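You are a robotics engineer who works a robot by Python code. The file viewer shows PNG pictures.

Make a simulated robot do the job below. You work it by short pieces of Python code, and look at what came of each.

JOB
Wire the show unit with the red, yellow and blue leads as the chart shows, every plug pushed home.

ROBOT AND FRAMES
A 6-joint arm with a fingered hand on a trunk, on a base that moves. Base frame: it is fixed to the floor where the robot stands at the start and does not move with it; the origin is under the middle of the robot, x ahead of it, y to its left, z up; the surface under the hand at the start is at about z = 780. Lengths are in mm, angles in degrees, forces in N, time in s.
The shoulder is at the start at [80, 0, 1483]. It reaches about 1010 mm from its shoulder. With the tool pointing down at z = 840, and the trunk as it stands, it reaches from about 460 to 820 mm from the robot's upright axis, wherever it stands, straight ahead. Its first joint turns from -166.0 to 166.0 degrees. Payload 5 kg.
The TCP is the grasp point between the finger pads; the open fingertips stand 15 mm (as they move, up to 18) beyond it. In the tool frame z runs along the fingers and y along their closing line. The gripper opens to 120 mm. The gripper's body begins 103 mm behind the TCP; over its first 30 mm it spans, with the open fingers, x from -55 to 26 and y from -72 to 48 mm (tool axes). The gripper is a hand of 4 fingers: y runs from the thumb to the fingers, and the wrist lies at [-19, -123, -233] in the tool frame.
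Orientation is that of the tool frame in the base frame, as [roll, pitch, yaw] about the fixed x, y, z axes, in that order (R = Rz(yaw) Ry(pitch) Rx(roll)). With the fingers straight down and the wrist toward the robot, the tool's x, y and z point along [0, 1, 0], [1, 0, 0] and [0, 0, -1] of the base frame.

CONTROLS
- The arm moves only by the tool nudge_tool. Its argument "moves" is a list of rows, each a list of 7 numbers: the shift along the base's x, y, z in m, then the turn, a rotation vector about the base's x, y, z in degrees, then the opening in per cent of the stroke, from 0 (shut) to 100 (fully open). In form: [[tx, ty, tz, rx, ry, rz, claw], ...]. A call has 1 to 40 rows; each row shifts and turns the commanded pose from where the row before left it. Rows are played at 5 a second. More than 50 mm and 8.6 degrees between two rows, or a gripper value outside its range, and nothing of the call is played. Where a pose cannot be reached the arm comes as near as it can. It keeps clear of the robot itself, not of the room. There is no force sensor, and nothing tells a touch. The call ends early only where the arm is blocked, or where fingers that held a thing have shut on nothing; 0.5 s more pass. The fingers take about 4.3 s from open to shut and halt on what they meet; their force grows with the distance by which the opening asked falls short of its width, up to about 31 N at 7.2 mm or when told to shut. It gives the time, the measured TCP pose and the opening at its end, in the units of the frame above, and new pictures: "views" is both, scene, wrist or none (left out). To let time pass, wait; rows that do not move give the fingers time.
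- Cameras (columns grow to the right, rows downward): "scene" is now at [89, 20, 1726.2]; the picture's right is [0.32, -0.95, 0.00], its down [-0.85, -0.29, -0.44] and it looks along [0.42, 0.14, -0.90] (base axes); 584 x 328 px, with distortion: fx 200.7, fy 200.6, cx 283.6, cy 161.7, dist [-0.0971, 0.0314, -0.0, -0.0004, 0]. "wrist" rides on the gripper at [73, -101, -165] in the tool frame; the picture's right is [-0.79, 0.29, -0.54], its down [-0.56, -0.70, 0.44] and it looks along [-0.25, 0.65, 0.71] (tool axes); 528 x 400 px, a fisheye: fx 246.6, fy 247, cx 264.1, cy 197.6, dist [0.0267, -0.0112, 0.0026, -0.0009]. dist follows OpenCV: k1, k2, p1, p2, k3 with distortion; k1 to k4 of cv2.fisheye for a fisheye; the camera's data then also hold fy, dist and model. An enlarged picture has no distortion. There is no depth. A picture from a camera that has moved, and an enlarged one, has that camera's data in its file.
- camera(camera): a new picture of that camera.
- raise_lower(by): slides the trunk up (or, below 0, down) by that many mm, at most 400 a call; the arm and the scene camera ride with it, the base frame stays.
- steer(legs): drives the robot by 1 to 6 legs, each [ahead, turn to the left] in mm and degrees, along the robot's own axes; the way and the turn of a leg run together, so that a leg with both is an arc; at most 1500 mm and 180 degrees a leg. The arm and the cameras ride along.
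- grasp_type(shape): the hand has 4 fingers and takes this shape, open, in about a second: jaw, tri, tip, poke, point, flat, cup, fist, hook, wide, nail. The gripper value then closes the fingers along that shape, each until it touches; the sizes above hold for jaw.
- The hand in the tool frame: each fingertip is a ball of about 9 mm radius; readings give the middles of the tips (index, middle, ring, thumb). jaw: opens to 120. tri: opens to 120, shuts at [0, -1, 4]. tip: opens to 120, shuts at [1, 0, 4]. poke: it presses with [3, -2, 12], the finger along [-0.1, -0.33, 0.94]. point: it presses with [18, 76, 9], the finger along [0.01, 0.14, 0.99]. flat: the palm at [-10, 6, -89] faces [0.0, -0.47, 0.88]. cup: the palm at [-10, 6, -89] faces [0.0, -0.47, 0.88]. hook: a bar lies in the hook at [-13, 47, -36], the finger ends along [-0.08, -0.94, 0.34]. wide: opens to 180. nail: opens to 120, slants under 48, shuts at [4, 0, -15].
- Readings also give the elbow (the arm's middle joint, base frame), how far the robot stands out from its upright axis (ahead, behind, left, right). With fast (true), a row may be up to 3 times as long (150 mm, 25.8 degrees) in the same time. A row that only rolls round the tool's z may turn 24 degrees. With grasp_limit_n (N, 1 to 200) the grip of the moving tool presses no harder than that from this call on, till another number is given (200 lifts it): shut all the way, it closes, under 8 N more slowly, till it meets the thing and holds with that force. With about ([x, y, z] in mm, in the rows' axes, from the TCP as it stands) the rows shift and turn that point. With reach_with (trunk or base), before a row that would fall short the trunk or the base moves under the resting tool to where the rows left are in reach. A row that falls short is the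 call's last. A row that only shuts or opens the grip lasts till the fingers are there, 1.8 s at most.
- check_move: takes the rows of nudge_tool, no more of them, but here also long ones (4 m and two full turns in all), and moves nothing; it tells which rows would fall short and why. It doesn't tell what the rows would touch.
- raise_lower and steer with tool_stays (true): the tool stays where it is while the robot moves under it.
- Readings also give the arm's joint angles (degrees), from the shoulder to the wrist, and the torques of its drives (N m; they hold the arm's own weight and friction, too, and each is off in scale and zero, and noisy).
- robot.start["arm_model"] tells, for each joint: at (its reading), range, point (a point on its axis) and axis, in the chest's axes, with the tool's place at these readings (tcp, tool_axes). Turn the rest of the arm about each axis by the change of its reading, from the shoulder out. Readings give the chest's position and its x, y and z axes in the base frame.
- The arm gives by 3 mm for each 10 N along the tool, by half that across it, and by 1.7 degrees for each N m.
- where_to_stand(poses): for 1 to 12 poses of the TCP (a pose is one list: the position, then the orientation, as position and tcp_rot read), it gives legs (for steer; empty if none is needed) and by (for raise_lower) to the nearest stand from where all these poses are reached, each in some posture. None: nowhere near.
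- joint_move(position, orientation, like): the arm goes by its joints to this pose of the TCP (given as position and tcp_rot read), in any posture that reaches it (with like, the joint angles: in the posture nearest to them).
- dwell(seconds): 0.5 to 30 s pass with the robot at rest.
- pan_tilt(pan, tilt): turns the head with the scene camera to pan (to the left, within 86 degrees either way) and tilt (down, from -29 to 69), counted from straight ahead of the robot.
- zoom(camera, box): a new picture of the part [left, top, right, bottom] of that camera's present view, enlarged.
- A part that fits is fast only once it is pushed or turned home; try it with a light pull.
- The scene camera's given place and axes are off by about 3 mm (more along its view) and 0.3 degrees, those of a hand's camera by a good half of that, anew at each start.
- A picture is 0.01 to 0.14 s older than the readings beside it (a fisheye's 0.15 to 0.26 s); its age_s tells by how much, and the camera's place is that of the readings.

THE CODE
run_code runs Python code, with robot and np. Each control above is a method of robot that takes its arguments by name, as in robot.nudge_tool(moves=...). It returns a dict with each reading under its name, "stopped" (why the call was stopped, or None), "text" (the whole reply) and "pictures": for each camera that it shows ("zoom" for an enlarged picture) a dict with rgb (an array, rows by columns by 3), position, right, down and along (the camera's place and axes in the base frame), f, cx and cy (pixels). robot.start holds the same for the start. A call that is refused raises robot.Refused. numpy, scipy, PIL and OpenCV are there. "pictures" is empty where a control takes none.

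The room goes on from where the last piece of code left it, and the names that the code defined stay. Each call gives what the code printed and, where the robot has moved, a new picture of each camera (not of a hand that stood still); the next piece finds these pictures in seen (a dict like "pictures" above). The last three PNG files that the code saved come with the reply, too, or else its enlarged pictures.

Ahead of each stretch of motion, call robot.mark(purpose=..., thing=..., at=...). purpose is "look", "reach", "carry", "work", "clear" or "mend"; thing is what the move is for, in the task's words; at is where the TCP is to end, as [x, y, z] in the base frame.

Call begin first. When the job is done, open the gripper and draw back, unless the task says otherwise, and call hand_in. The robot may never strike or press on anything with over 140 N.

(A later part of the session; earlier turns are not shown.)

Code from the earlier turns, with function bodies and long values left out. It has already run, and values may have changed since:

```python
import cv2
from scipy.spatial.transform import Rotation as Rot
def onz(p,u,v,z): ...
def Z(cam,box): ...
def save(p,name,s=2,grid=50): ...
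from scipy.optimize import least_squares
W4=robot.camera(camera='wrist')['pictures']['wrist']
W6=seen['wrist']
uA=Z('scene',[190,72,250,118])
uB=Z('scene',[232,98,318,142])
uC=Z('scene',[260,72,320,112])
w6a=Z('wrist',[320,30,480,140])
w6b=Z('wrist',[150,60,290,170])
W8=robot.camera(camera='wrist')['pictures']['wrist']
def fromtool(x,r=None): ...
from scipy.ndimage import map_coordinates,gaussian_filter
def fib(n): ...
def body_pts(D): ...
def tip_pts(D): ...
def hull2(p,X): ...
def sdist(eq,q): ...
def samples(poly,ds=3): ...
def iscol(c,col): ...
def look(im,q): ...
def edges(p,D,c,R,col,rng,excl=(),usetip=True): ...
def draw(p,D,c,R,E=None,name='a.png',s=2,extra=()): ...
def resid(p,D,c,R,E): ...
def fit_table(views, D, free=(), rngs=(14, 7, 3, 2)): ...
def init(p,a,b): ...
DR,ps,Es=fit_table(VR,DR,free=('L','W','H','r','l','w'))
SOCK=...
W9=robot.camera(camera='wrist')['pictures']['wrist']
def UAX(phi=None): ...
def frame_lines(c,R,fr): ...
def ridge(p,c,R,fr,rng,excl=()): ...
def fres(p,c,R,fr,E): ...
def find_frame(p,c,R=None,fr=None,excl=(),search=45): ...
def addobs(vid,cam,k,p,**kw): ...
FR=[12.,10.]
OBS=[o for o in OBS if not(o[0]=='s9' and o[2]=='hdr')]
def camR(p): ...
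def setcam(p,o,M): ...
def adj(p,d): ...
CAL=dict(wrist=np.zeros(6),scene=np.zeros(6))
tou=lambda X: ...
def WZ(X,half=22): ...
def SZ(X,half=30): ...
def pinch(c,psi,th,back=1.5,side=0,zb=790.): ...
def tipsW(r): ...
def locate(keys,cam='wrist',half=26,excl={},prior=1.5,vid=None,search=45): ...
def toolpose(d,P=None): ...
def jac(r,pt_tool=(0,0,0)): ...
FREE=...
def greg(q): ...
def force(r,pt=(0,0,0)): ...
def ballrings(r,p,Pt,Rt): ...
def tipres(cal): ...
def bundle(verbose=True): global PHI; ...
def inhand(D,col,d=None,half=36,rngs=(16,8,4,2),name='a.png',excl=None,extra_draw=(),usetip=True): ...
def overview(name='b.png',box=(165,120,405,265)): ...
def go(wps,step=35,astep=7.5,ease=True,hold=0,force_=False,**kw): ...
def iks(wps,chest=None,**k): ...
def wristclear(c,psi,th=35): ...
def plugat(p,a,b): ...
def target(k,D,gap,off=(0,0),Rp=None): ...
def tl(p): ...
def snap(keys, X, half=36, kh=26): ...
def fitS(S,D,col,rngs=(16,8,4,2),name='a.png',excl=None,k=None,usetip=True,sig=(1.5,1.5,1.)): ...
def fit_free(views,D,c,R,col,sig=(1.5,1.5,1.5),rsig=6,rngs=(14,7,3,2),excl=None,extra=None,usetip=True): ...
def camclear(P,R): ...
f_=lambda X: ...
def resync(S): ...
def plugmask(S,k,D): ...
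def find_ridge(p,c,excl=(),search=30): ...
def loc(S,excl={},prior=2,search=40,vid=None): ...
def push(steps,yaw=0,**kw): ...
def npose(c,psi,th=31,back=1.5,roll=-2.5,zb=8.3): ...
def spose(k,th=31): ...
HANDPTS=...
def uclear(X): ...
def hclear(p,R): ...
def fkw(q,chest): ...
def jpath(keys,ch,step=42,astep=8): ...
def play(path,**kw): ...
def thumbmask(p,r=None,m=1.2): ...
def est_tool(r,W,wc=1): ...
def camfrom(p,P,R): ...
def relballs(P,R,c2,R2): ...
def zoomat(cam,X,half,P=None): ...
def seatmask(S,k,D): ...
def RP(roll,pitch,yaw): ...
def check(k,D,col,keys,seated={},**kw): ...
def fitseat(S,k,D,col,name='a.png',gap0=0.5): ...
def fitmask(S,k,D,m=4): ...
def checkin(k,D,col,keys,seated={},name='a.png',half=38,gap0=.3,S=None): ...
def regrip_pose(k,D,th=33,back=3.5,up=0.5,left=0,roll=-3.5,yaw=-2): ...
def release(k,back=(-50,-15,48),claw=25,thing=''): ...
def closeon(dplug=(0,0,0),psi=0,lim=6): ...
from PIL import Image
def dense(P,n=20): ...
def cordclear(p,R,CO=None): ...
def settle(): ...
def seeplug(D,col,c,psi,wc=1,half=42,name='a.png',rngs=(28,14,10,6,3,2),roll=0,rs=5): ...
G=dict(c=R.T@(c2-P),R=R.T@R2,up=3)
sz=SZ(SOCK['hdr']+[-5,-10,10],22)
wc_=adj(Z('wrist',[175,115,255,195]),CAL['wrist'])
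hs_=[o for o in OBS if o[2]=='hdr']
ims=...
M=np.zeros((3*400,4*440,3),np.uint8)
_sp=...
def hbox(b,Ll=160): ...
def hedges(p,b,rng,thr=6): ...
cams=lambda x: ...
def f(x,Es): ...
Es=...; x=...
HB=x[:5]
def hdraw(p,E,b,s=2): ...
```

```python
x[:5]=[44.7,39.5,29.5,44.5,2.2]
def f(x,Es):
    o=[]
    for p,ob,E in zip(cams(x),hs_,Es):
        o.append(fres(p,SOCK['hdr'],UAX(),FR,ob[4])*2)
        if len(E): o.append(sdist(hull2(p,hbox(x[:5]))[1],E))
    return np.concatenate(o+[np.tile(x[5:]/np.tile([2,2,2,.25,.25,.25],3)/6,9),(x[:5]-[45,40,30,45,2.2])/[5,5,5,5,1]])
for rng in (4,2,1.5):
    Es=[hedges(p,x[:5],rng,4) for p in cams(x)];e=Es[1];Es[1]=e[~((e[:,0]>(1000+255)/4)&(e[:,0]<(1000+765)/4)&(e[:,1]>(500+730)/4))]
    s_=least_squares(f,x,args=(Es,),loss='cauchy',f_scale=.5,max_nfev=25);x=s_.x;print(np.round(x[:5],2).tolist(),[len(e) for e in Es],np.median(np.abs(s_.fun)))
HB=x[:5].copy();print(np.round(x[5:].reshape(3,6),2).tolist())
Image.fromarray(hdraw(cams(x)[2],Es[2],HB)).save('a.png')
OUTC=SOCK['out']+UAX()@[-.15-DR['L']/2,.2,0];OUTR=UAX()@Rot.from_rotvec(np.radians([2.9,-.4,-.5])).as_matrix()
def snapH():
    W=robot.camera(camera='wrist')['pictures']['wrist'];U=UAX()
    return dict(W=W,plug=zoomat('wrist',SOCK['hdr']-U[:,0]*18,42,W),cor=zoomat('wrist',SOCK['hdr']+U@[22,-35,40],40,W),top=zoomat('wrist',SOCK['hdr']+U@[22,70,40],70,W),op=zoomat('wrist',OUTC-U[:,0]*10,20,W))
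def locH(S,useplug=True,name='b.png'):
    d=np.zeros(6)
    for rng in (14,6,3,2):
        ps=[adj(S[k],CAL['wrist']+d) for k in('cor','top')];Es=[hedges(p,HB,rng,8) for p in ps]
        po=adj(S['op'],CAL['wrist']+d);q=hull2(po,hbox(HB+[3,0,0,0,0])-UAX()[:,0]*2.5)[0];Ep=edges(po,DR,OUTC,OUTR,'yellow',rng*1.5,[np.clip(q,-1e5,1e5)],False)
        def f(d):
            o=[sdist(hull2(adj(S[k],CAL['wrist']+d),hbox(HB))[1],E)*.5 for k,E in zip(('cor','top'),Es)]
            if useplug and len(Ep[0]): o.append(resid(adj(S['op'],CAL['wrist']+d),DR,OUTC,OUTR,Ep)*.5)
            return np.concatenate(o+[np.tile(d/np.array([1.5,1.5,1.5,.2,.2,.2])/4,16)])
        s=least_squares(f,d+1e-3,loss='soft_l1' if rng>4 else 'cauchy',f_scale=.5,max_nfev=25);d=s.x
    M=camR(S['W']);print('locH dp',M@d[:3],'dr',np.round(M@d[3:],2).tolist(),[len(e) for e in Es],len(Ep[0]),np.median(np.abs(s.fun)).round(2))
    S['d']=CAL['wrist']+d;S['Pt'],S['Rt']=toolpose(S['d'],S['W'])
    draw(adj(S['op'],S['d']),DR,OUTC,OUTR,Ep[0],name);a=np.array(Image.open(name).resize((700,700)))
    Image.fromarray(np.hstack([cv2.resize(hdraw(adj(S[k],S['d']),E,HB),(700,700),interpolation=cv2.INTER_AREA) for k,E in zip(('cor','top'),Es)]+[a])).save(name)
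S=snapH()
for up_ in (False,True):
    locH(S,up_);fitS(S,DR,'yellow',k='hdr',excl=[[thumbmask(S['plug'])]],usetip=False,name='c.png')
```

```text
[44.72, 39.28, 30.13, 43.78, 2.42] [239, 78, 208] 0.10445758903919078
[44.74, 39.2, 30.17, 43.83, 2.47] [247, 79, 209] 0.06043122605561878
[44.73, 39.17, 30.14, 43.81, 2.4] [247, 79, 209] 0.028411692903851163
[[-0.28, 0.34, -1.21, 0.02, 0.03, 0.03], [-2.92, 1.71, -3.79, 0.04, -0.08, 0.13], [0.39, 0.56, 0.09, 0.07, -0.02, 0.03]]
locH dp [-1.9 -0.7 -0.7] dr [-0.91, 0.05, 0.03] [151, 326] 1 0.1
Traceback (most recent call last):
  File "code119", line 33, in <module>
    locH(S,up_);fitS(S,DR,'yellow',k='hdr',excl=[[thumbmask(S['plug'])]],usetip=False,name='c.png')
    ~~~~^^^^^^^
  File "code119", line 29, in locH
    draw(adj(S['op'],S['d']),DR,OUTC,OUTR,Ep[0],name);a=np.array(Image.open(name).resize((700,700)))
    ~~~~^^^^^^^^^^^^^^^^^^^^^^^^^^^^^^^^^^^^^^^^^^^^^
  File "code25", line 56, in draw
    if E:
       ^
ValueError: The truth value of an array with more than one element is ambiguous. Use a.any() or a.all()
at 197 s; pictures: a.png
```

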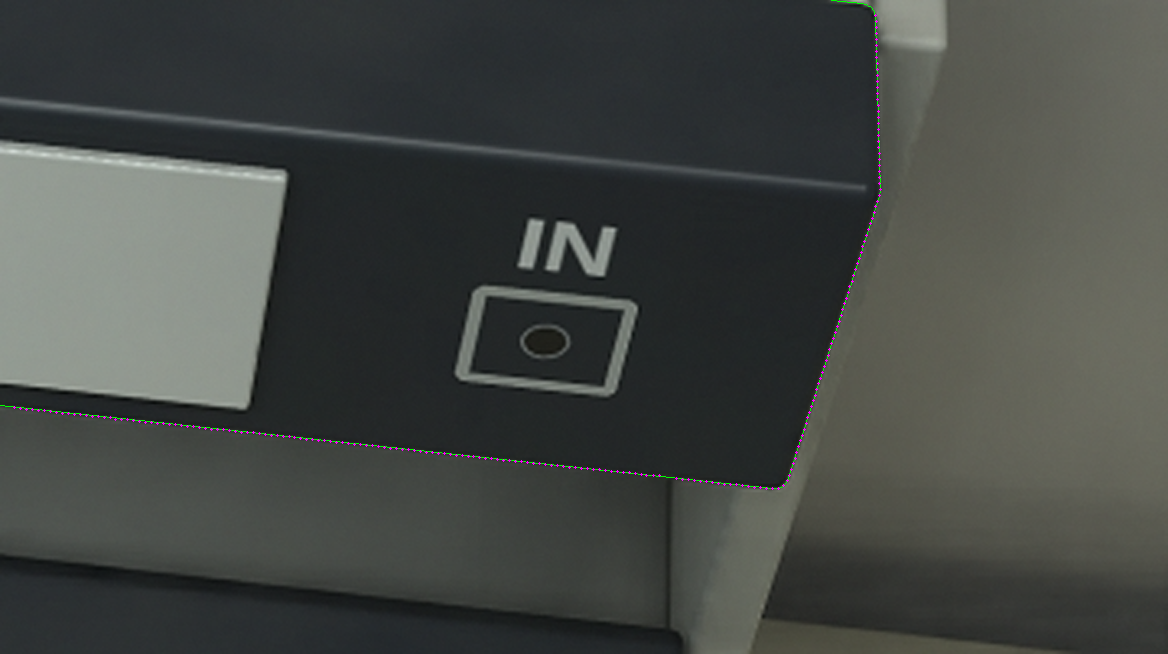

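```python
HB0=np.array([44.8,39.6,30,44,2.4]);HS=np.array([.15,.4,.3,.7,.3])
def locH(S,useplug=True,name='b.png',d0=None):
    d=np.zeros(11)
    if d0 is not None: d[:6]=d0
    for rng in (20,10,5,3,2):
        hb=HB0+d[6:]
        ps=[adj(S[k],CAL['wrist']+d[:6]) for k in('cor','top')];Es=[hedges(p,hb,rng,8) for p in ps]
        for i,p in enumerate(ps):   # drop rear edge (shadow gap)
            Es[i]=np.array([e for e in Es[i] if (UAX().T@(onz(p,*e,SOCK['hdr'][2]+39)-SOCK['hdr']))[0]<42 or (UAX().T@(onz(p,*e,SOCK['hdr'][2]+39)-SOCK['hdr']))[1]<-40])
        po=adj(S['op'],CAL['wrist']+d[:6]);q=hull2(po,hbox(hb)-UAX()[:,0]*1.)[0];Ep=edges(po,DR,OUTC,OUTR,'yellow',rng*1.5,[np.clip(q,-1e5,1e5)],False)
        def f(d):
            o=[sdist(hull2(adj(S[k],CAL['wrist']+d[:6]),hbox(HB0+d[6:]))[1],E)*.3 for k,E in zip(('cor','top'),Es)]
            if useplug and len(Ep[0]): o.append(resid(adj(S['op'],CAL['wrist']+d[:6]),DR,OUTC,OUTR,Ep)*.2)
            return np.concatenate(o+[np.tile(d/np.r_[1.5,1.5,1.5,.2,.2,.2,HS]/4,16)])
        s=least_squares(f,d+1e-3,loss='soft_l1' if rng>4 else 'cauchy',f_scale=.4,max_nfev=20);d=s.x
    M=camR(S['W']);print('locH dp',M@d[:3],'dr',np.round(M@d[3:6],2).tolist(),'hb',np.round(HB0+d[6:],2).tolist(),[len(e) for e in Es],len(Ep[0]),np.median(np.abs(s.fun)).round(2))
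    S['d']=CAL['wrist']+d[:6];S['Pt'],S['Rt']=toolpose(S['d'],S['W'])
    draw(adj(S['op'],S['d']),DR,OUTC,OUTR,Ep,name);a=np.array(Image.open(name).resize((700,700)))
    Image.fromarray(np.hstack([cv2.resize(hdraw(adj(S[k],S['d']),E,HB0+d[6:]),(700,700),interpolation=cv2.INTER_AREA) for k,E in zip(('cor','top'),Es)]+[a])).save(name)
for up_ in (False,True):
    locH(S,up_);fitS(S,DR,'yellow',k='hdr',excl=[[thumbmask(S['plug'])]],usetip=False,name='c.png')
```

```text
locH dp [-2.  -0.3  0.5] dr [-0.01, 0.04, -0.05] hb [44.8, 39.59, 30.0, 44.0, 2.41] [63, 185] 1 0.02
fit c [ 584.8  236.4 1106.8] rpy [-8.6  4.3 -6.4] med 0.44 [[113, 0]]
 in tool [  6.2  -3.1 -12.2] change [-0.5 -0.3 -0.7] [ 3.6  8.7 -5.3] | tool-cmd [-2.5  0.2 -0.6] [-0.4  0.  -0.2]
 TIP (in,left,up) [-16.62, -4.48, -3.31] face [-25.73, -2.78, -2.62] roll,pitch,yaw [ -8.2   5.  -10.2]
locH dp [-2.  -1.8  1.6] dr [-0.15, -0.11, -0.04] hb [44.8, 39.57, 30.0, 43.96, 2.42] [66, 184] 64 0.04
fit c [ 585.   234.1 1107.6] rpy [-8.5  4.2 -6.3] med 0.48 [[119, 0]]
 in tool [  6.1  -2.7 -11.7] change [ 0.  -0.4 -0.6] [0.2 0.1 0.1] | tool-cmd [-2.3 -1.7  0.6] [-0.5 -0.1 -0.1]
 TIP (in,left,up) [-16.5, -6.74, -2.52] face [-25.62, -5.06, -1.85] roll,pitch,yaw [ -8.1   4.9 -10.1]
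at 197 s; pictures: c.png
```

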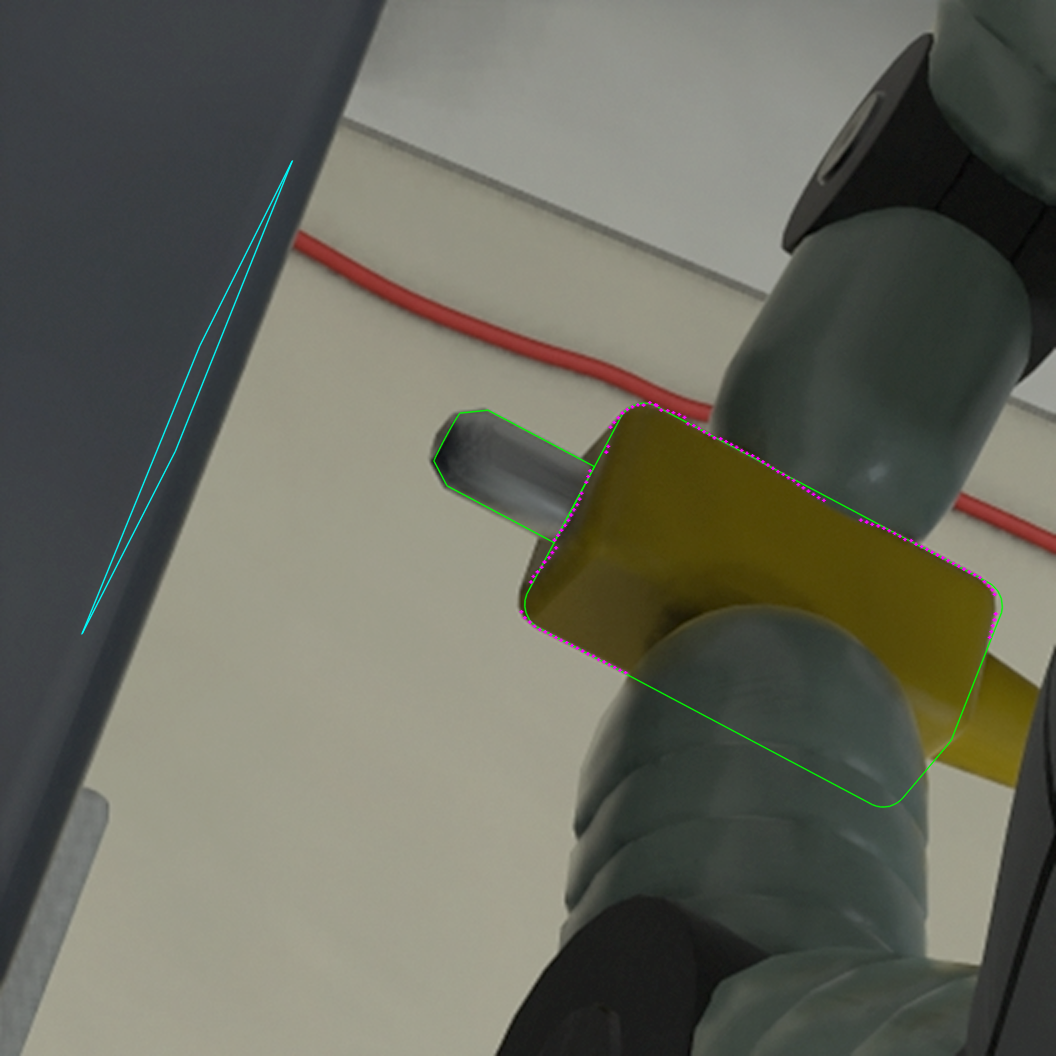

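```python
edges_old=edges
def edges(p,D,c,R,col,rng,excl=(),usetip=True):
    im=gaussian_filter(p['rgb'].astype(float),(.6,.6,0))
    pb_,eb=hull2(p,body_pts(D)@R.T+c);pt_,et=hull2(p,tip_pts(D)@R.T+c)
    t=np.linspace(0,2*np.pi,16);rel=np.vstack([np.c_[np.full(16,-D['L']/2-a),b*np.cos(t),b*np.sin(t)] for a,b in((0,4.6),(12,3.5))])
    _,er=hull2(p,rel@R.T+c);out=[]
    for k,poly in enumerate((pb_,pt_)):
        q,n=samples(poly);s=np.arange(-rng,rng+.01,.25)
        Qs=q[:,None]+s[None,:,None]*n[:,None]
        g=np.linalg.norm(look(im,Qs+n[:,None]*.8)-look(im,Qs-n[:,None]*.8),axis=-1)
        if k==0:
            a,b=look(im,Qs-n[:,None]*3.5),look(im,Qs+n[:,None]*3.5);deep=iscol(look(im,Qs-n[:,None]*22),col)
            g=g*((iscol(a,col)|(deep&(b.mean(-1)>a.mean(-1)+35)&(a[...,0]>a[...,2]+4)))&~iscol(b,col))
        j=(g*np.exp(-(s/rng)**2/2)).argmax(1);e=Qs[np.arange(len(q)),j];ok=(g[np.arange(len(q)),j]>8)&(j>0)&(j<len(s)-1)
        if k==0: ok&=(sdist(er,q)>2)&((sdist(et,q)>2)|(not D['round']))
        else: ok&=(sdist(eb,q)>4)&usetip
        ok&=(q.min(1)>4)&(q[:,0]<im.shape[1]-5)&(q[:,1]<im.shape[0]-5)
        for poly_ in excl: ok&=np.array([cv2.pointPolygonTest(np.array(poly_,np.float32),(float(a),float(b)),False)<0 for a,b in q])
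        out.append(e[ok])
    return out
G.update(c=np.array([6.6,-3.4,-13.]),R=S['Rt'].T@UAX()@Rot.from_rotvec(np.radians([-12.3,-3,-4.1])).as_matrix())
for ut in (False,True): fitS(S,DR,'yellow',k='hdr',excl=[[thumbmask(S['plug'])]],usetip=ut,name='c.png',rngs=(8,4,3,2))
relballs(S['Pt'],S['Rt'],S['c'],S['R'])
Image.fromarray(np.array(Image.open('b.png'))).save('d.png')
```

```text
fit c [ 585.6  235.  1108.7] rpy [-12.8  -3.2   0.1] med 0.27 [[115, 0]]
 in tool [  6.9  -3.4 -12.8] change [ 0.3  0.  -0.2] [-0.6  0.2 -0.2] | tool-cmd [-2.3 -1.7  0.6] [-0.5 -0.1 -0.1]
 TIP (in,left,up) [-15.48, -3.36, 1.58] face [-24.75, -2.71, 1.06] roll,pitch,yaw [-12.9  -2.8  -4.4]
fit c [ 585.7  235.  1108.8] rpy [-13.5  -4.1   1.1] med 0.26 [[116, 54]]
 in tool [  6.9  -3.5 -12.9] change [0.  0.1 0.1] [-0.6 -1.   0.7] | tool-cmd [-2.3 -1.7  0.6] [-0.5 -0.1 -0.1]
 TIP (in,left,up) [-15.44, -2.89, 2.04] face [-24.7, -2.4, 1.38] roll,pitch,yaw [-13.6  -3.7  -3.5]
 balls in plug frame [array([ -2.3, -14. ,   0.5]), array([-3.8, 11.6,  4.5])]
at 197 s; pictures: c.png
```

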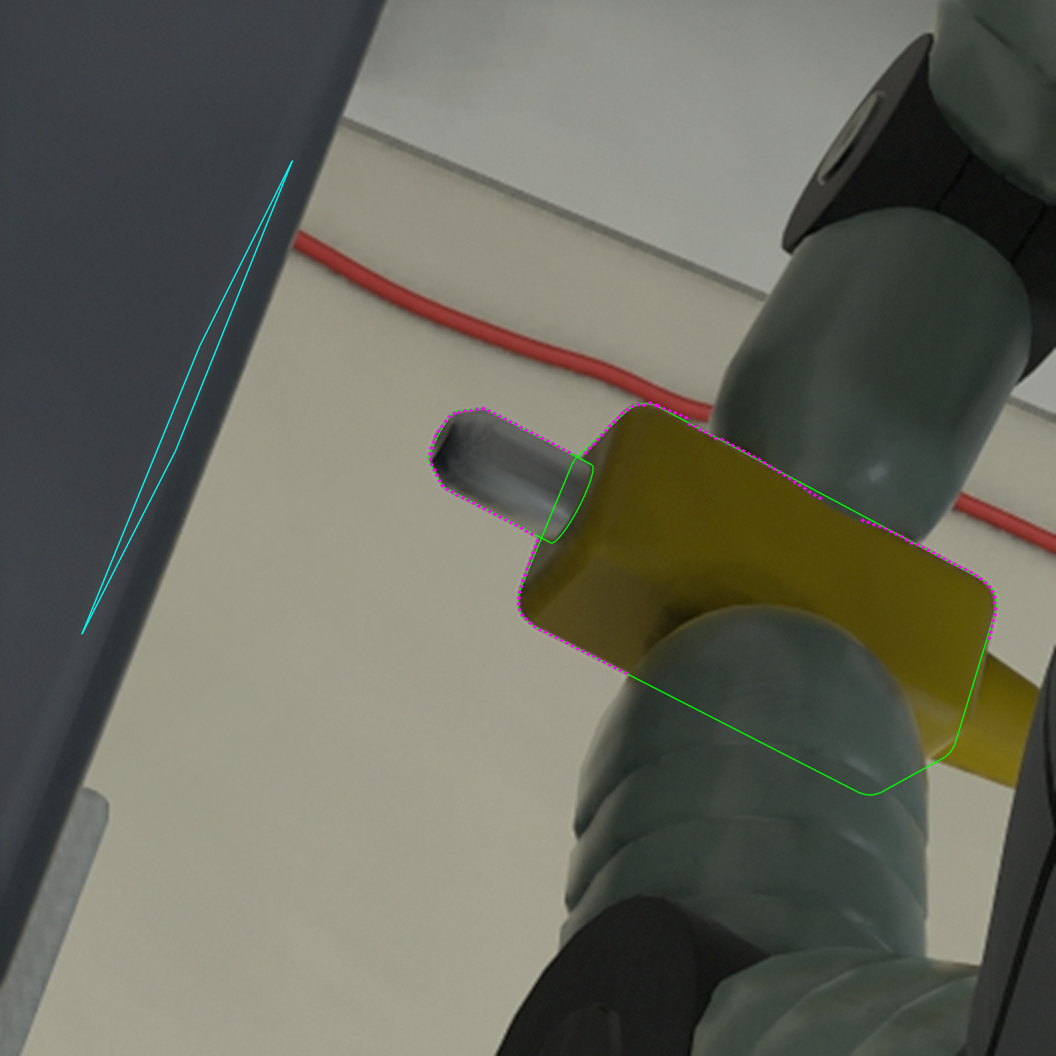

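```python
im=np.array(Image.open('b.png'));Image.fromarray(im[:,:1400]).save('d.png');Image.fromarray(im[:,1400:]).save('e.png')
```

```text
at 197 s; pictures: d.png, e.png
```

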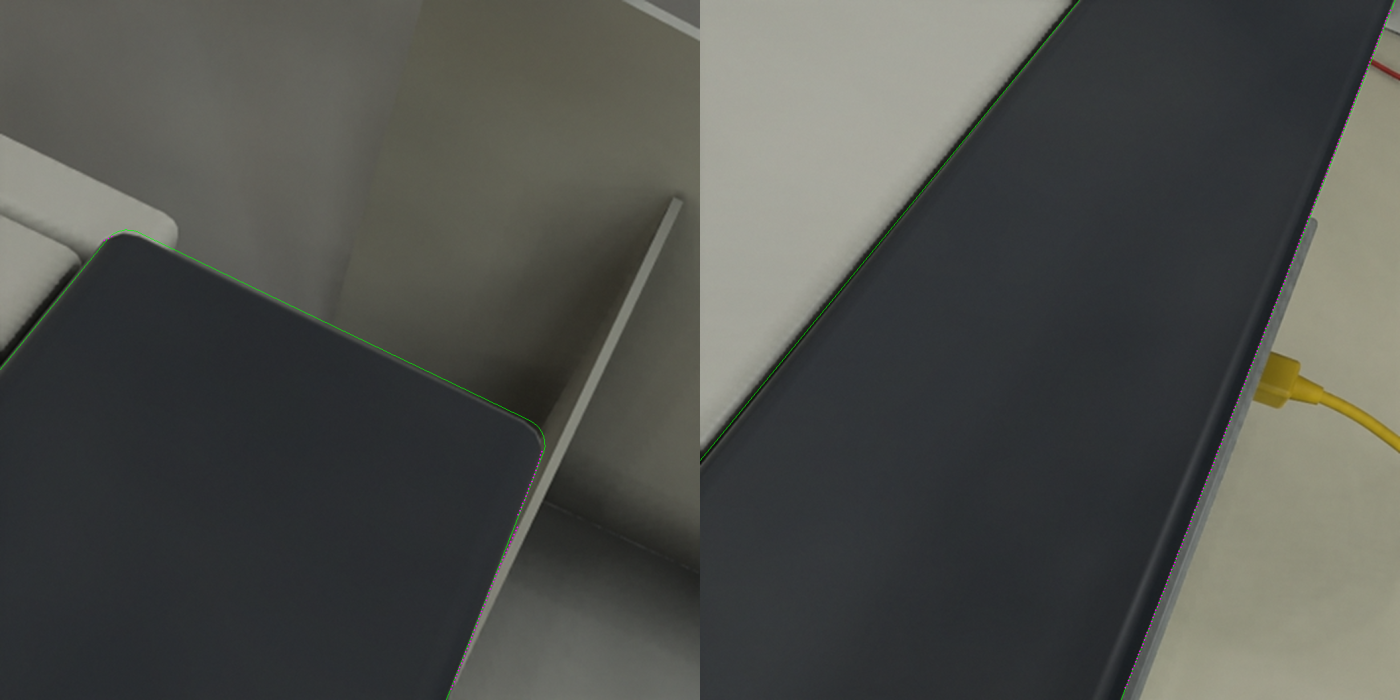

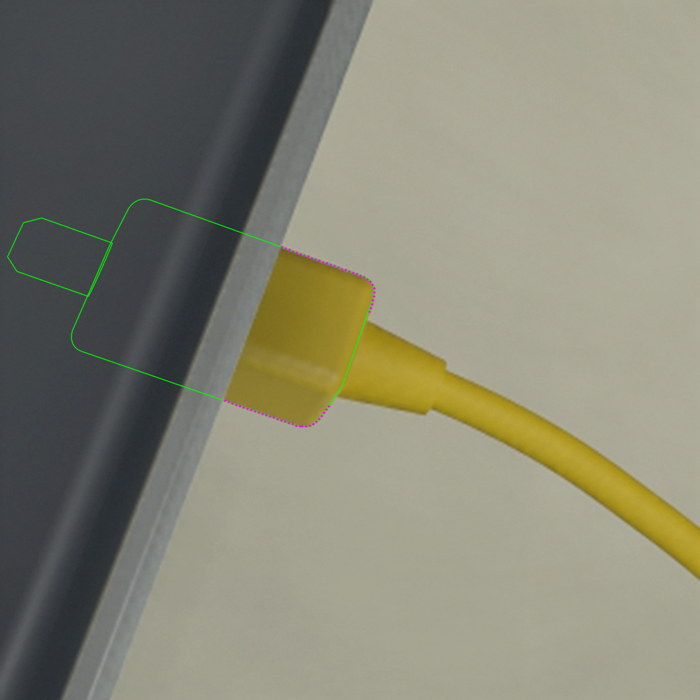

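```python
resync(S)
RpH=RP(-14,-1.2,.5)
P2,R2_=target('hdr',DR,2.5,(.2,0),Rp=RpH);Ph,Rh=target('hdr',DR,-9.3,Rp=RpH)
iks([(P2,R2_),(Ph,Rh)],step=8);print([round(uclear(Ph+Rh@np.array(x))-rr) for x,rr in HANDPTS])
robot.mark(purpose='work',thing='yellow plug into header IN',at=Ph.tolist())
r=go([(P2,R2_)],step=8,grasp_limit_n=28);r=settle();FREE.append((r['joint angles'],r['joint torques']))
S=snapH();locH(S);fitS(S,DR,'yellow',k='hdr',excl=[[thumbmask(S['plug'])]],usetip=False,name='c.png',rngs=(14,8,4,3,2))
im=np.array(Image.open('b.png'));Image.fromarray(im).save('d.png')
```

```text
[[ 583.  230. 1095.   11.   14.  105.  129.  111.  -96.    0.]
 [ 587.  231. 1095.   11.   14.  104.  129.  111.  -97.    0.]
 [ 593.  232. 1095.   12.   15.  103.  129.  110.  -99.    0.]
 [ 599.  232. 1095.   12.   16.  102.  129.  110.  -99.    0.]
 [ 603.  232. 1095.   12.   16.  101.  129.  110.  -99.    0.]
 [ 605.  232. 1095.   12.   17.  101.  129.  110.  -99.    0.]]
[6, 5, 5, 37, 64, 35, 3, 16, 47, 38, 76, 111, 94, 101]
t 197.7 stop None pos [596.0, 234.2, 1094.5] err [ 2.5  2.4 -0.5] rerr [ 0.4 -0.1  0.1] open 5.6
 q [11.7, 15.4, 0.0, 102.6, 129.6, 109.9, -99.2] tq [0.74, 17.69, -1.42, 8.5, -1.15, -0.62, -0.31]
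 tips [[5.2, 9.8, -14.1], [-11.8, -2.7, -68.4], [-32.2, -3.8, -77.2], [3.1, -15.3, -16.8]] chest [13.4, 251.6, 1556.1] base [13.2, 251.5, 24.5]
t 198.2 stop None pos [597.8, 234.0, 1092.4] err [ 4.3  2.2 -2.6] rerr [ 0.5 -0.2  0.2] open 5.6
 q [11.7, 15.4, 0.0, 102.5, 129.6, 109.8, -99.1] tq [0.21, 18.18, -1.77, 8.7, -1.37, -0.52, -0.25]
 tips [[5.2, 9.8, -14.1], [-11.8, -2.7, -68.4], [-32.2, -3.8, -77.2], [3.1, -15.3, -16.8]] chest [13.5, 251.6, 1556.1] base [13.2, 251.5, 24.5]
locH dp [-0.4 -0.6  1.3] dr [-0.38, 0.39, -0.41] hb [44.8, 39.52, 30.0, 43.87, 2.48] [181, 160] 0 0.08
fit c [ 599.2  238.4 1108.5] rpy [-14.7   0.1   2.4] med 0.24 [[116, 0]]
 in tool [  6.6  -3.4 -12.8] change [-0.3 -0.1 -0.1] [-0.5  1.5 -1.6] | tool-cmd [1.1 0.9 0.7] [-0.2  0.2 -0.3]
 TIP (in,left,up) [-1.66, -0.01, 0.06] face [-10.95, 0.27, 0.07] roll,pitch,yaw [-14.7   0.3  -1.7]
at 198 s; pictures: scene, wrist, c.png
```

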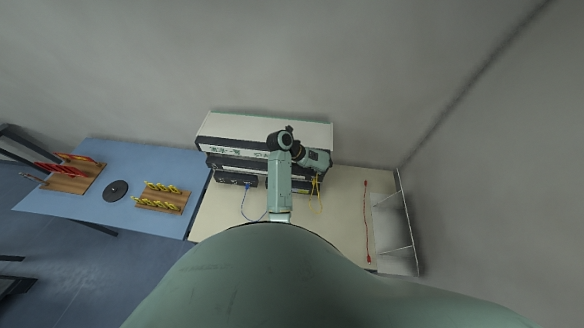

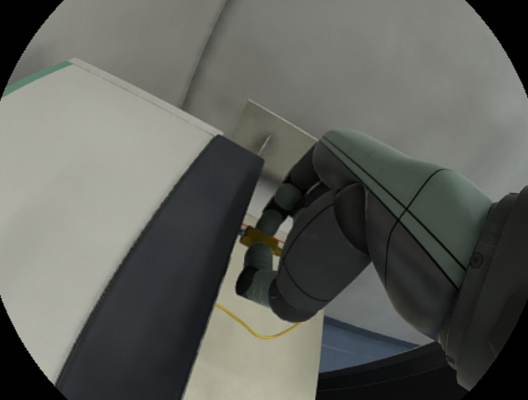

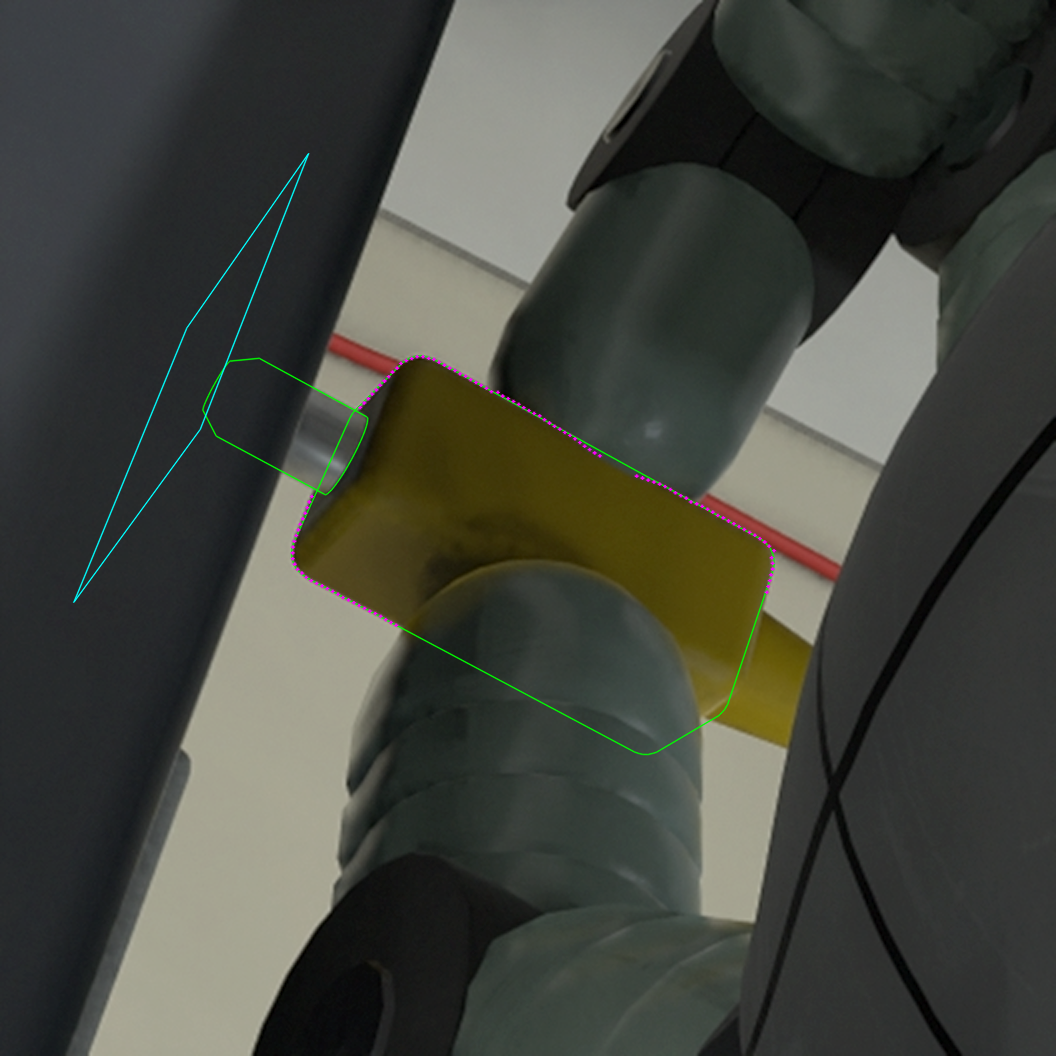

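```python
def checkH():
    r=settle();F=force(r,G['c']+G['R']@[18,0,0]);print(' F',UAX().T@F[0])
    S=snapH();locH(S);hm=np.clip(hull2(adj(S['plug'],S['d']),hbox(HB0)-UAX()[:,0]*.5)[0],-1e5,1e5)
    fitS(S,DR,'yellow',k='hdr',excl=[[thumbmask(S['plug']),hm]],usetip=False,name='c.png',rngs=(14,8,4,3,2));return S
r=push([(2,-.3,-.2,0,-.6,1.0),(2,0,0),(2,0,0)])
S=checkH()
```

```text
t 199.2 stop None pos [600.3, 235.3, 1092.9] err [ 0.8  3.4 -1.9] rerr [ 0.5 -0.2  0.3] open 5.6
 q [11.9, 15.3, 0.0, 102.5, 130.1, 108.6, -99.2] tq [-0.28, 19.18, -1.97, 8.93, -1.0, -1.24, -0.18]
 tips [[5.2, 9.8, -14.1], [-11.8, -2.7, -68.4], [-32.2, -3.8, -77.2], [3.1, -15.3, -16.8]] chest [12.3, 251.0, 1557.6] base [13.1, 251.5, 24.5]
 F(in,left,up) [-3.1 -0.9 -0.1] (array([0.1]), [-0.69, 1.55, 0.27, 0.32, -0.72, 0.09], np.float64(0.78))
t 199.7 stop None pos [600.7, 233.8, 1092.5] err [ 1.2  1.9 -2.3] rerr [ 0.5 -0.2  0.3] open 4.5
 q [11.9, 15.4, 0.0, 102.5, 130.1, 108.6, -99.2] tq [-0.11, 17.81, -1.67, 8.18, -0.87, -0.71, -0.25]
 tips [[5.2, 9.8, -14.1], [-11.8, -2.7, -68.4], [-33.1, -4.7, -78.2], [3.7, -14.9, -17.2]] chest [12.8, 251.4, 1557.6] base [13.2, 251.5, 24.5]
 F [-1.5 -0.7  1.4]
locH dp [ 0.3 -0.5  0.9] dr [-0.33, 0.28, -0.4] hb [44.8, 39.54, 30.0, 43.88, 2.47] [186, 155] 0 0.07
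fit c [ 602.5  238.2 1109.1] rpy [-15.   -0.5   6.3] med 0.25 [[74, 0]]
 in tool [  5.4  -2.8 -13.2] change [-1.2 -0.6  0.2] [-0.4 -0.8  2.9] | tool-cmd [-0.2  1.2  1. ] [-0.   0.2 -0.3]
 TIP (in,left,up) [1.61, 1.14, 0.83] face [-7.68, 0.78, 0.74] roll,pitch,yaw [-15.   -0.8   2.1]
at 200 s; pictures: scene, wrist, c.png
```

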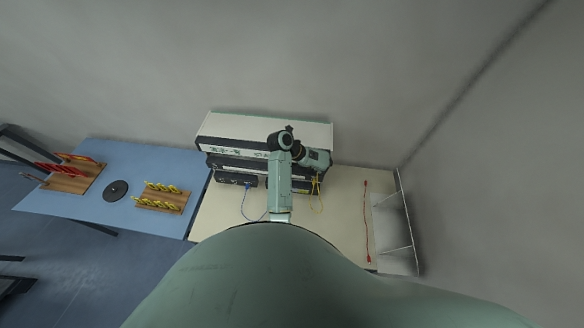

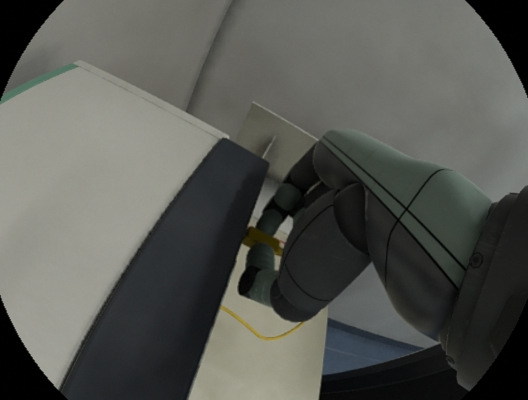

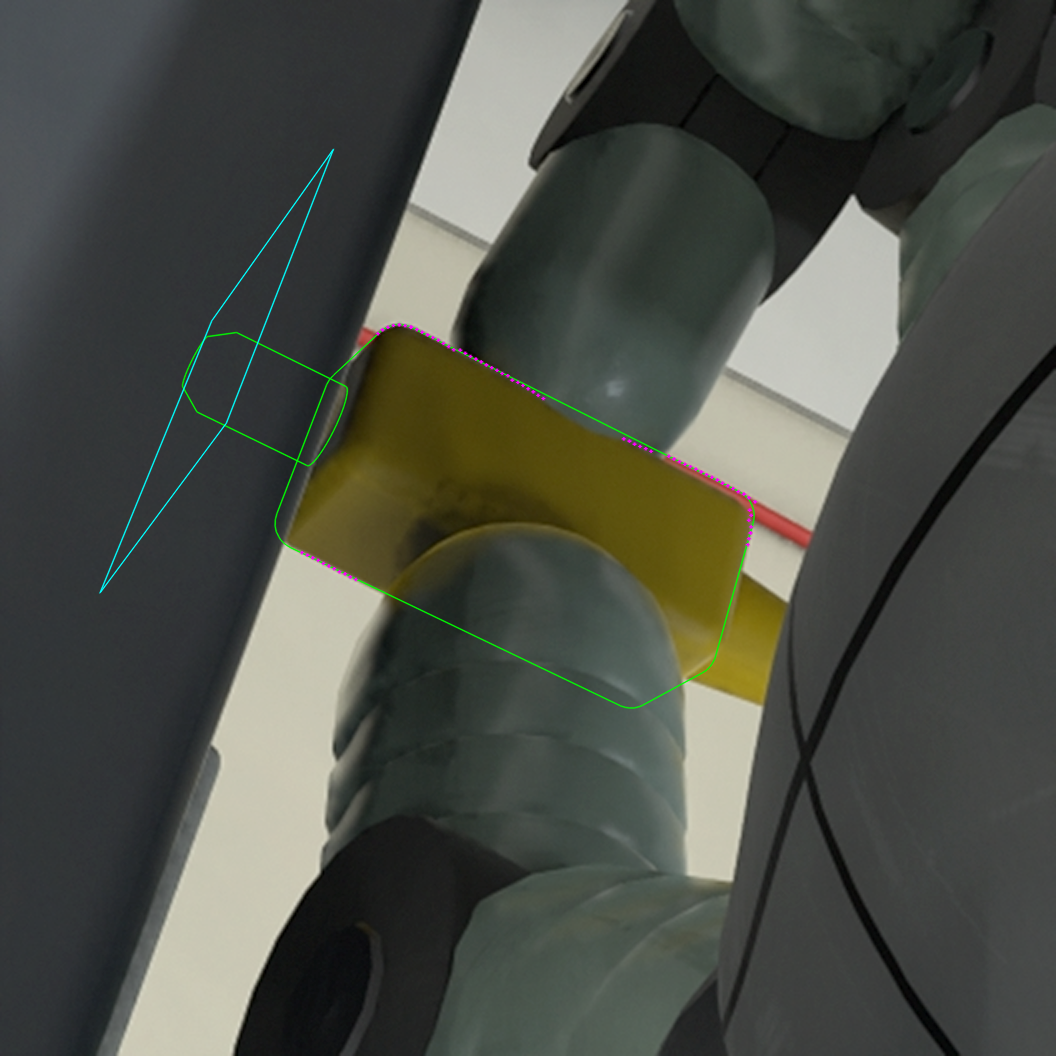

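```python
r=push([(2,0,0),(2,0,0)])
S=checkH()
```

```text
t 200.7 stop None pos [601.9, 231.6, 1091.8] err [-1.6 -0.6 -3. ] rerr [ 0.4 -0.3  0.1] open 5.0
 q [12.0, 15.7, 0.0, 102.0, 130.2, 108.4, -99.1] tq [-0.98, 19.91, -1.74, 8.27, -0.71, -1.26, -0.24]
 tips [[8.0, 9.2, -14.4], [-11.8, -2.7, -68.4], [-33.1, -5.3, -77.7], [3.7, -14.9, -17.2]] chest [10.9, 250.8, 1556.2] base [13.1, 251.5, 24.5]
 F(in,left,up) [-3.5 -1.9  0.7] (array([2.9]), [-1.39, 2.11, -0.41, 0.62, -0.74, 0.03], np.float64(0.78))
t 201.4 stop None pos [604.2, 235.5, 1092.8] err [ 0.7  3.3 -2. ] rerr [ 0.5 -0.3  0.1] open 4.6
 q [12.0, 15.8, 0.0, 102.0, 130.2, 108.4, -99.1] tq [-0.45, 18.25, -1.22, 8.96, -0.76, -1.17, -0.28]
 tips [[5.1, 11.1, -13.9], [-11.8, -2.7, -68.4], [-33.1, -5.3, -77.7], [2.5, -14.9, -16.8]] chest [12.6, 250.8, 1555.9] base [13.2, 251.5, 24.5]
 F [-2.8 -1.5  0.8]
locH dp [-0.9 -0.1  0.2] dr [-0.1, 0.07, -0.26] hb [44.8, 39.59, 30.0, 44.0, 2.41] [63, 160] 0 0.07
fit c [ 603.8  239.8 1107.5] rpy [-14.6  -0.8   6.5] med 0.28 [[66, 0]]
 in tool [  4.4  -3.  -13.4] change [-1.   0.3  0.1] [0.1 0.  0.2] | tool-cmd [-1.7  2.6 -0.6] [ 0.3 -0.1 -0.3]
 TIP (in,left,up) [3.05, 2.76, -0.63] face [-6.24, 2.37, -0.76] roll,pitch,yaw [-14.6  -1.1   2.3]
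at 201 s; pictures: scene, wrist, c.png
```

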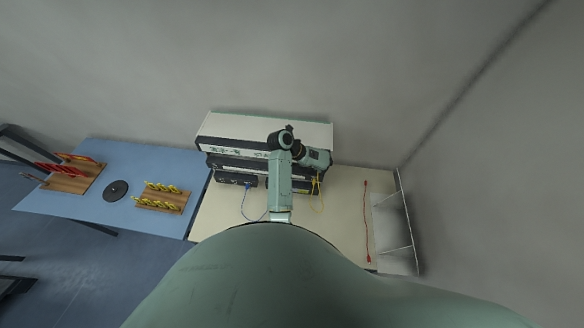

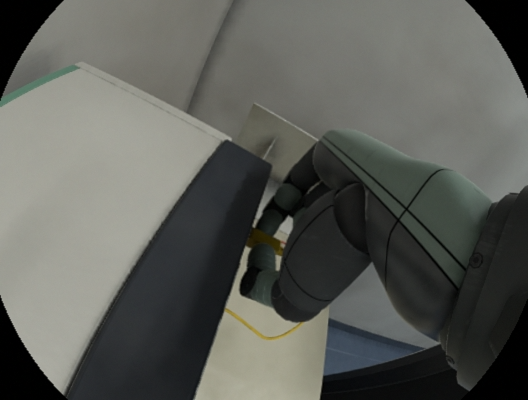

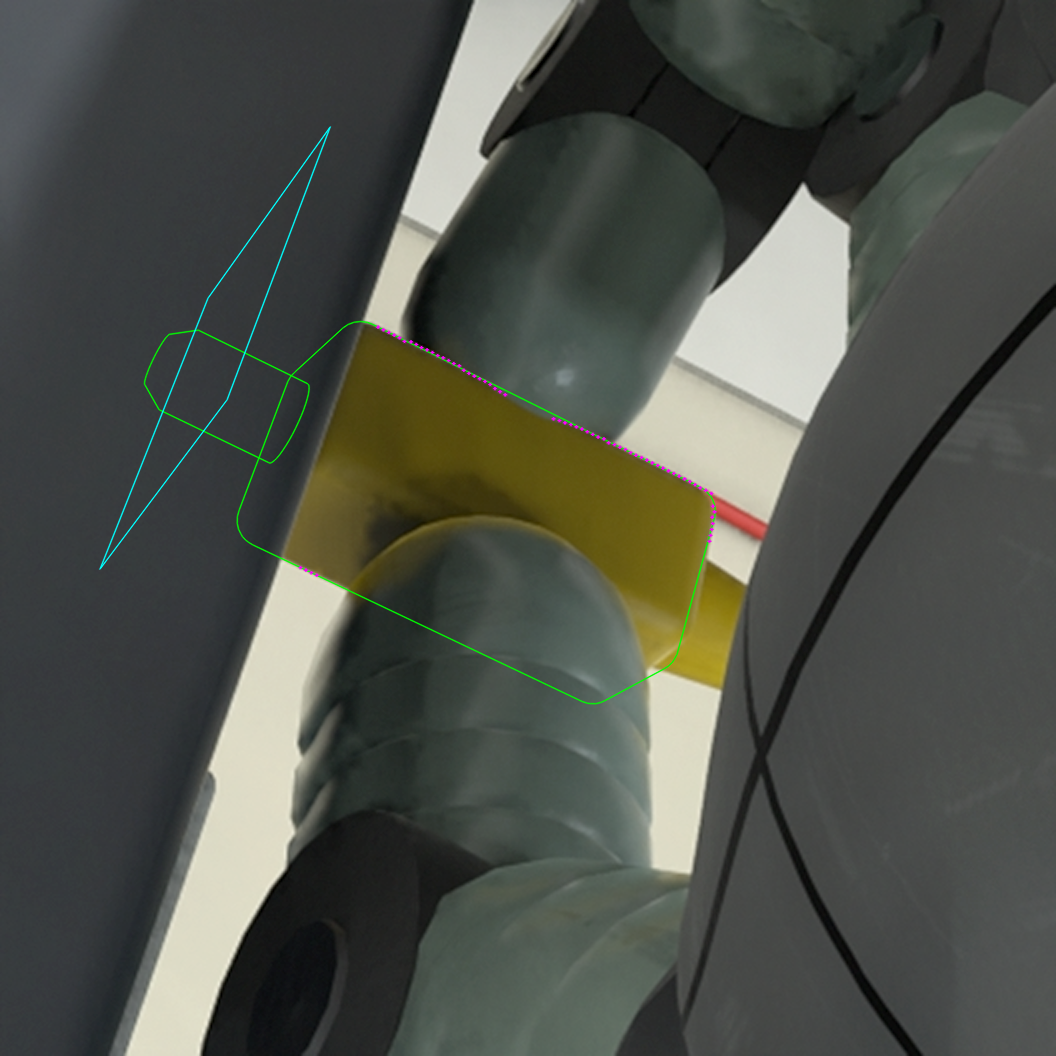

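```python
r=push([(3,0,0),(3,.2,0),(2,.2,0)])
S=checkH()
```

```text
t 202.3 stop None pos [607.8, 232.8, 1093.4] err [-3.7 -0.3 -1.4] rerr [ 0.4 -0.2  0. ] open 4.3
 q [12.1, 16.5, 0.0, 100.6, 130.3, 108.1, -98.7] tq [-1.53, 24.51, -1.74, 10.11, -0.09, -3.97, 0.09]
 tips [[5.1, 11.1, -13.9], [-11.8, -2.7, -68.4], [-33.1, -5.3, -77.7], [-0.2, -14.5, -16.6]] chest [10.3, 250.5, 1556.9] base [13.0, 251.5, 24.5]
 F(in,left,up) [-14.7  -2.4   0.4] (array([4.5]), [-1.94, 6.36, 1.4, 1.24, -3.47, 0.36], np.float64(0.78))
t 202.8 stop None pos [607.8, 232.9, 1093.4] err [-3.7 -0.2 -1.4] rerr [ 0.4 -0.2  0. ] open 4.2
 q [12.1, 16.4, 0.0, 100.7, 130.3, 108.1, -98.7] tq [-2.41, 24.47, -1.25, 10.08, -0.1, -4.07, 0.14]
 tips [[5.1, 11.1, -13.9], [-11.8, -2.7, -68.4], [-33.1, -5.3, -77.7], [-0.2, -14.5, -16.6]] chest [10.3, 250.5, 1556.9] base [13.1, 251.5, 24.5]
 F [-14.9  -2.9  -0. ]
locH dp [-0.9 -0.4  0.9] dr [-0.21, 0.14, -0.32] hb [44.8, 39.55, 30.0, 43.92, 2.47] [190, 147] 0 0.06
fit c [ 606.2  237.  1108.7] rpy [-14.9   0.9   7.5] med 0.25 [[61, 0]]
 in tool [  3.   -2.8 -13.9] change [-1.5 -0.1  0.3] [-0.2  1.2  1.3] | tool-cmd [-6.  -0.7  0.4] [ 0.2  0.  -0.3]
 TIP (in,left,up) [5.25, 0.22, -0.06] face [-4.03, -0.32, 0.08] roll,pitch,yaw [-15.    0.4   3.4]
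at 203 s; pictures: scene, wrist, c.png
```

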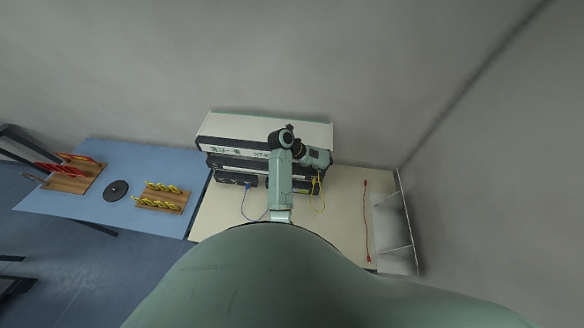

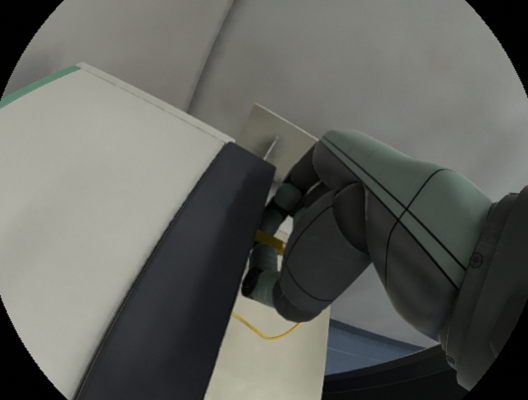

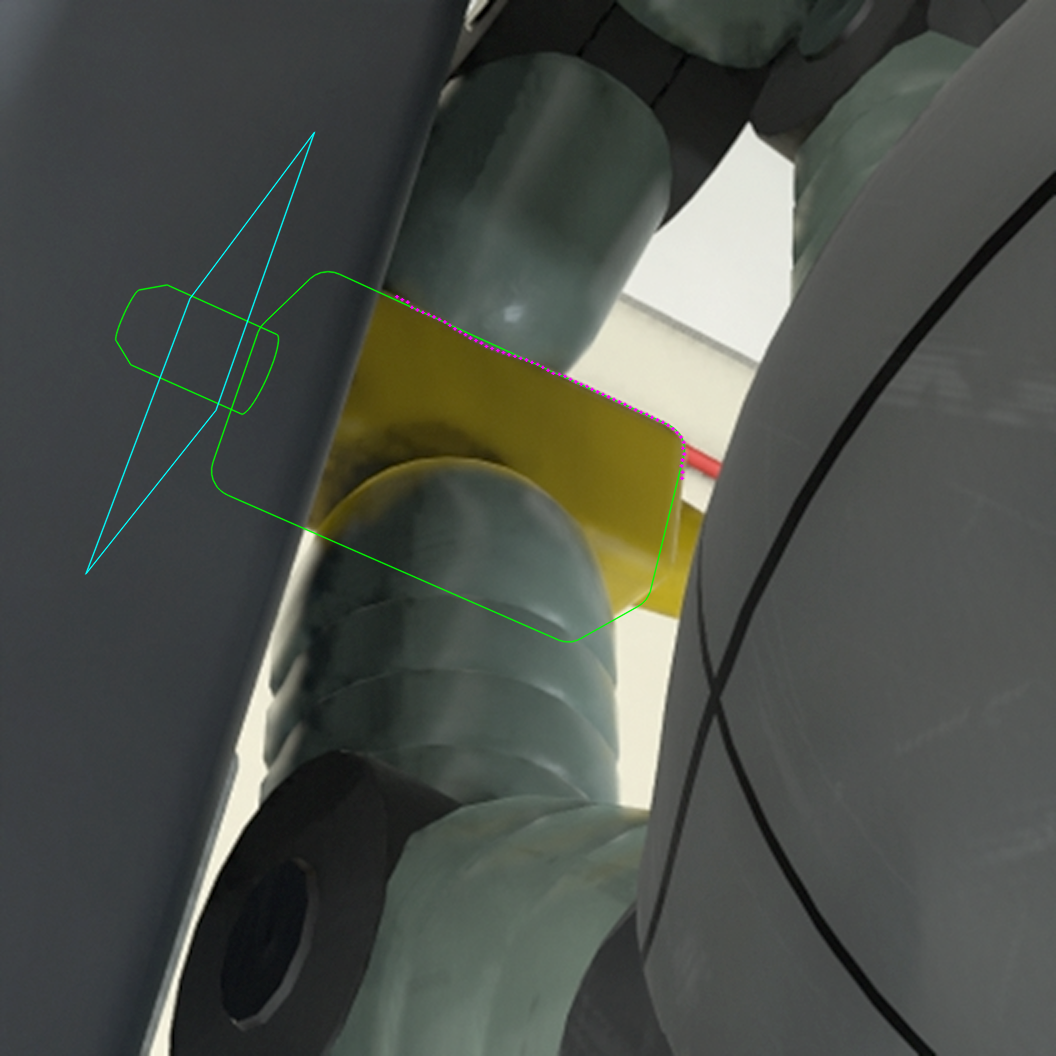

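```python
r=push([(.3,.9,0,0,-.8,0),(1.2,.8,0,0,-.7,0)])
S=checkH()
```

```text
t 203.6 stop None pos [608.1, 234.7, 1092.0] err [-4.7 -0.3 -2.8] rerr [ 0.5 -0.1  0.2] open 4.0
 q [11.9, 15.7, 0.0, 101.3, 130.3, 107.1, -97.6] tq [-2.66, 25.3, -1.84, 10.41, -0.09, -4.27, 0.09]
 tips [[5.1, 11.1, -13.9], [-11.8, -2.7, -68.4], [-33.1, -5.3, -77.7], [-0.3, -14.8, -16.9]] chest [10.0, 250.1, 1556.9] base [13.2, 251.5, 24.5]
 F(in,left,up) [-15.2  -3.8  -1. ] (array([3.6]), [-3.07, 7.43, 1.67, 1.25, -3.74, 0.36], np.float64(0.78))
t 204.1 stop None pos [608.1, 234.7, 1091.9] err [-4.7 -0.3 -2.9] rerr [ 0.5 -0.1  0.2] open 4.0
 q [11.9, 15.7, 0.0, 101.3, 130.3, 107.1, -97.6] tq [-2.73, 26.06, -1.7, 9.97, 0.01, -4.43, 0.15]
 tips [[5.1, 11.1, -13.9], [-11.8, -2.7, -68.4], [-33.1, -5.3, -77.7], [-0.3, -14.8, -16.9]] chest [10.2, 250.2, 1556.9] base [13.2, 251.5, 24.5]
 F [-16.4  -3.6  -0.4]
locH dp [-0.4 -0.5  0.9] dr [-0.25, 0.24, -0.31] hb [44.8, 39.54, 30.0, 43.96, 2.48] [192, 150] 0 0.07
fit c [ 606.1  237.9 1108.7] rpy [-15.7  -1.3   7.3] med 0.25 [[64, 0]]
 in tool [  2.8  -2.8 -13.9] change [-0.2 -0.1  0. ] [-0.5 -0.8 -0.4] | tool-cmd [-7.  -1.5  0.4] [ 0.   0.1 -0.3]
 TIP (in,left,up) [5.23, 1.04, 0.83] face [-4.05, 0.53, 0.61] roll,pitch,yaw [-15.7  -1.8   3. ]
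at 204 s; pictures: scene, wrist, c.png
```

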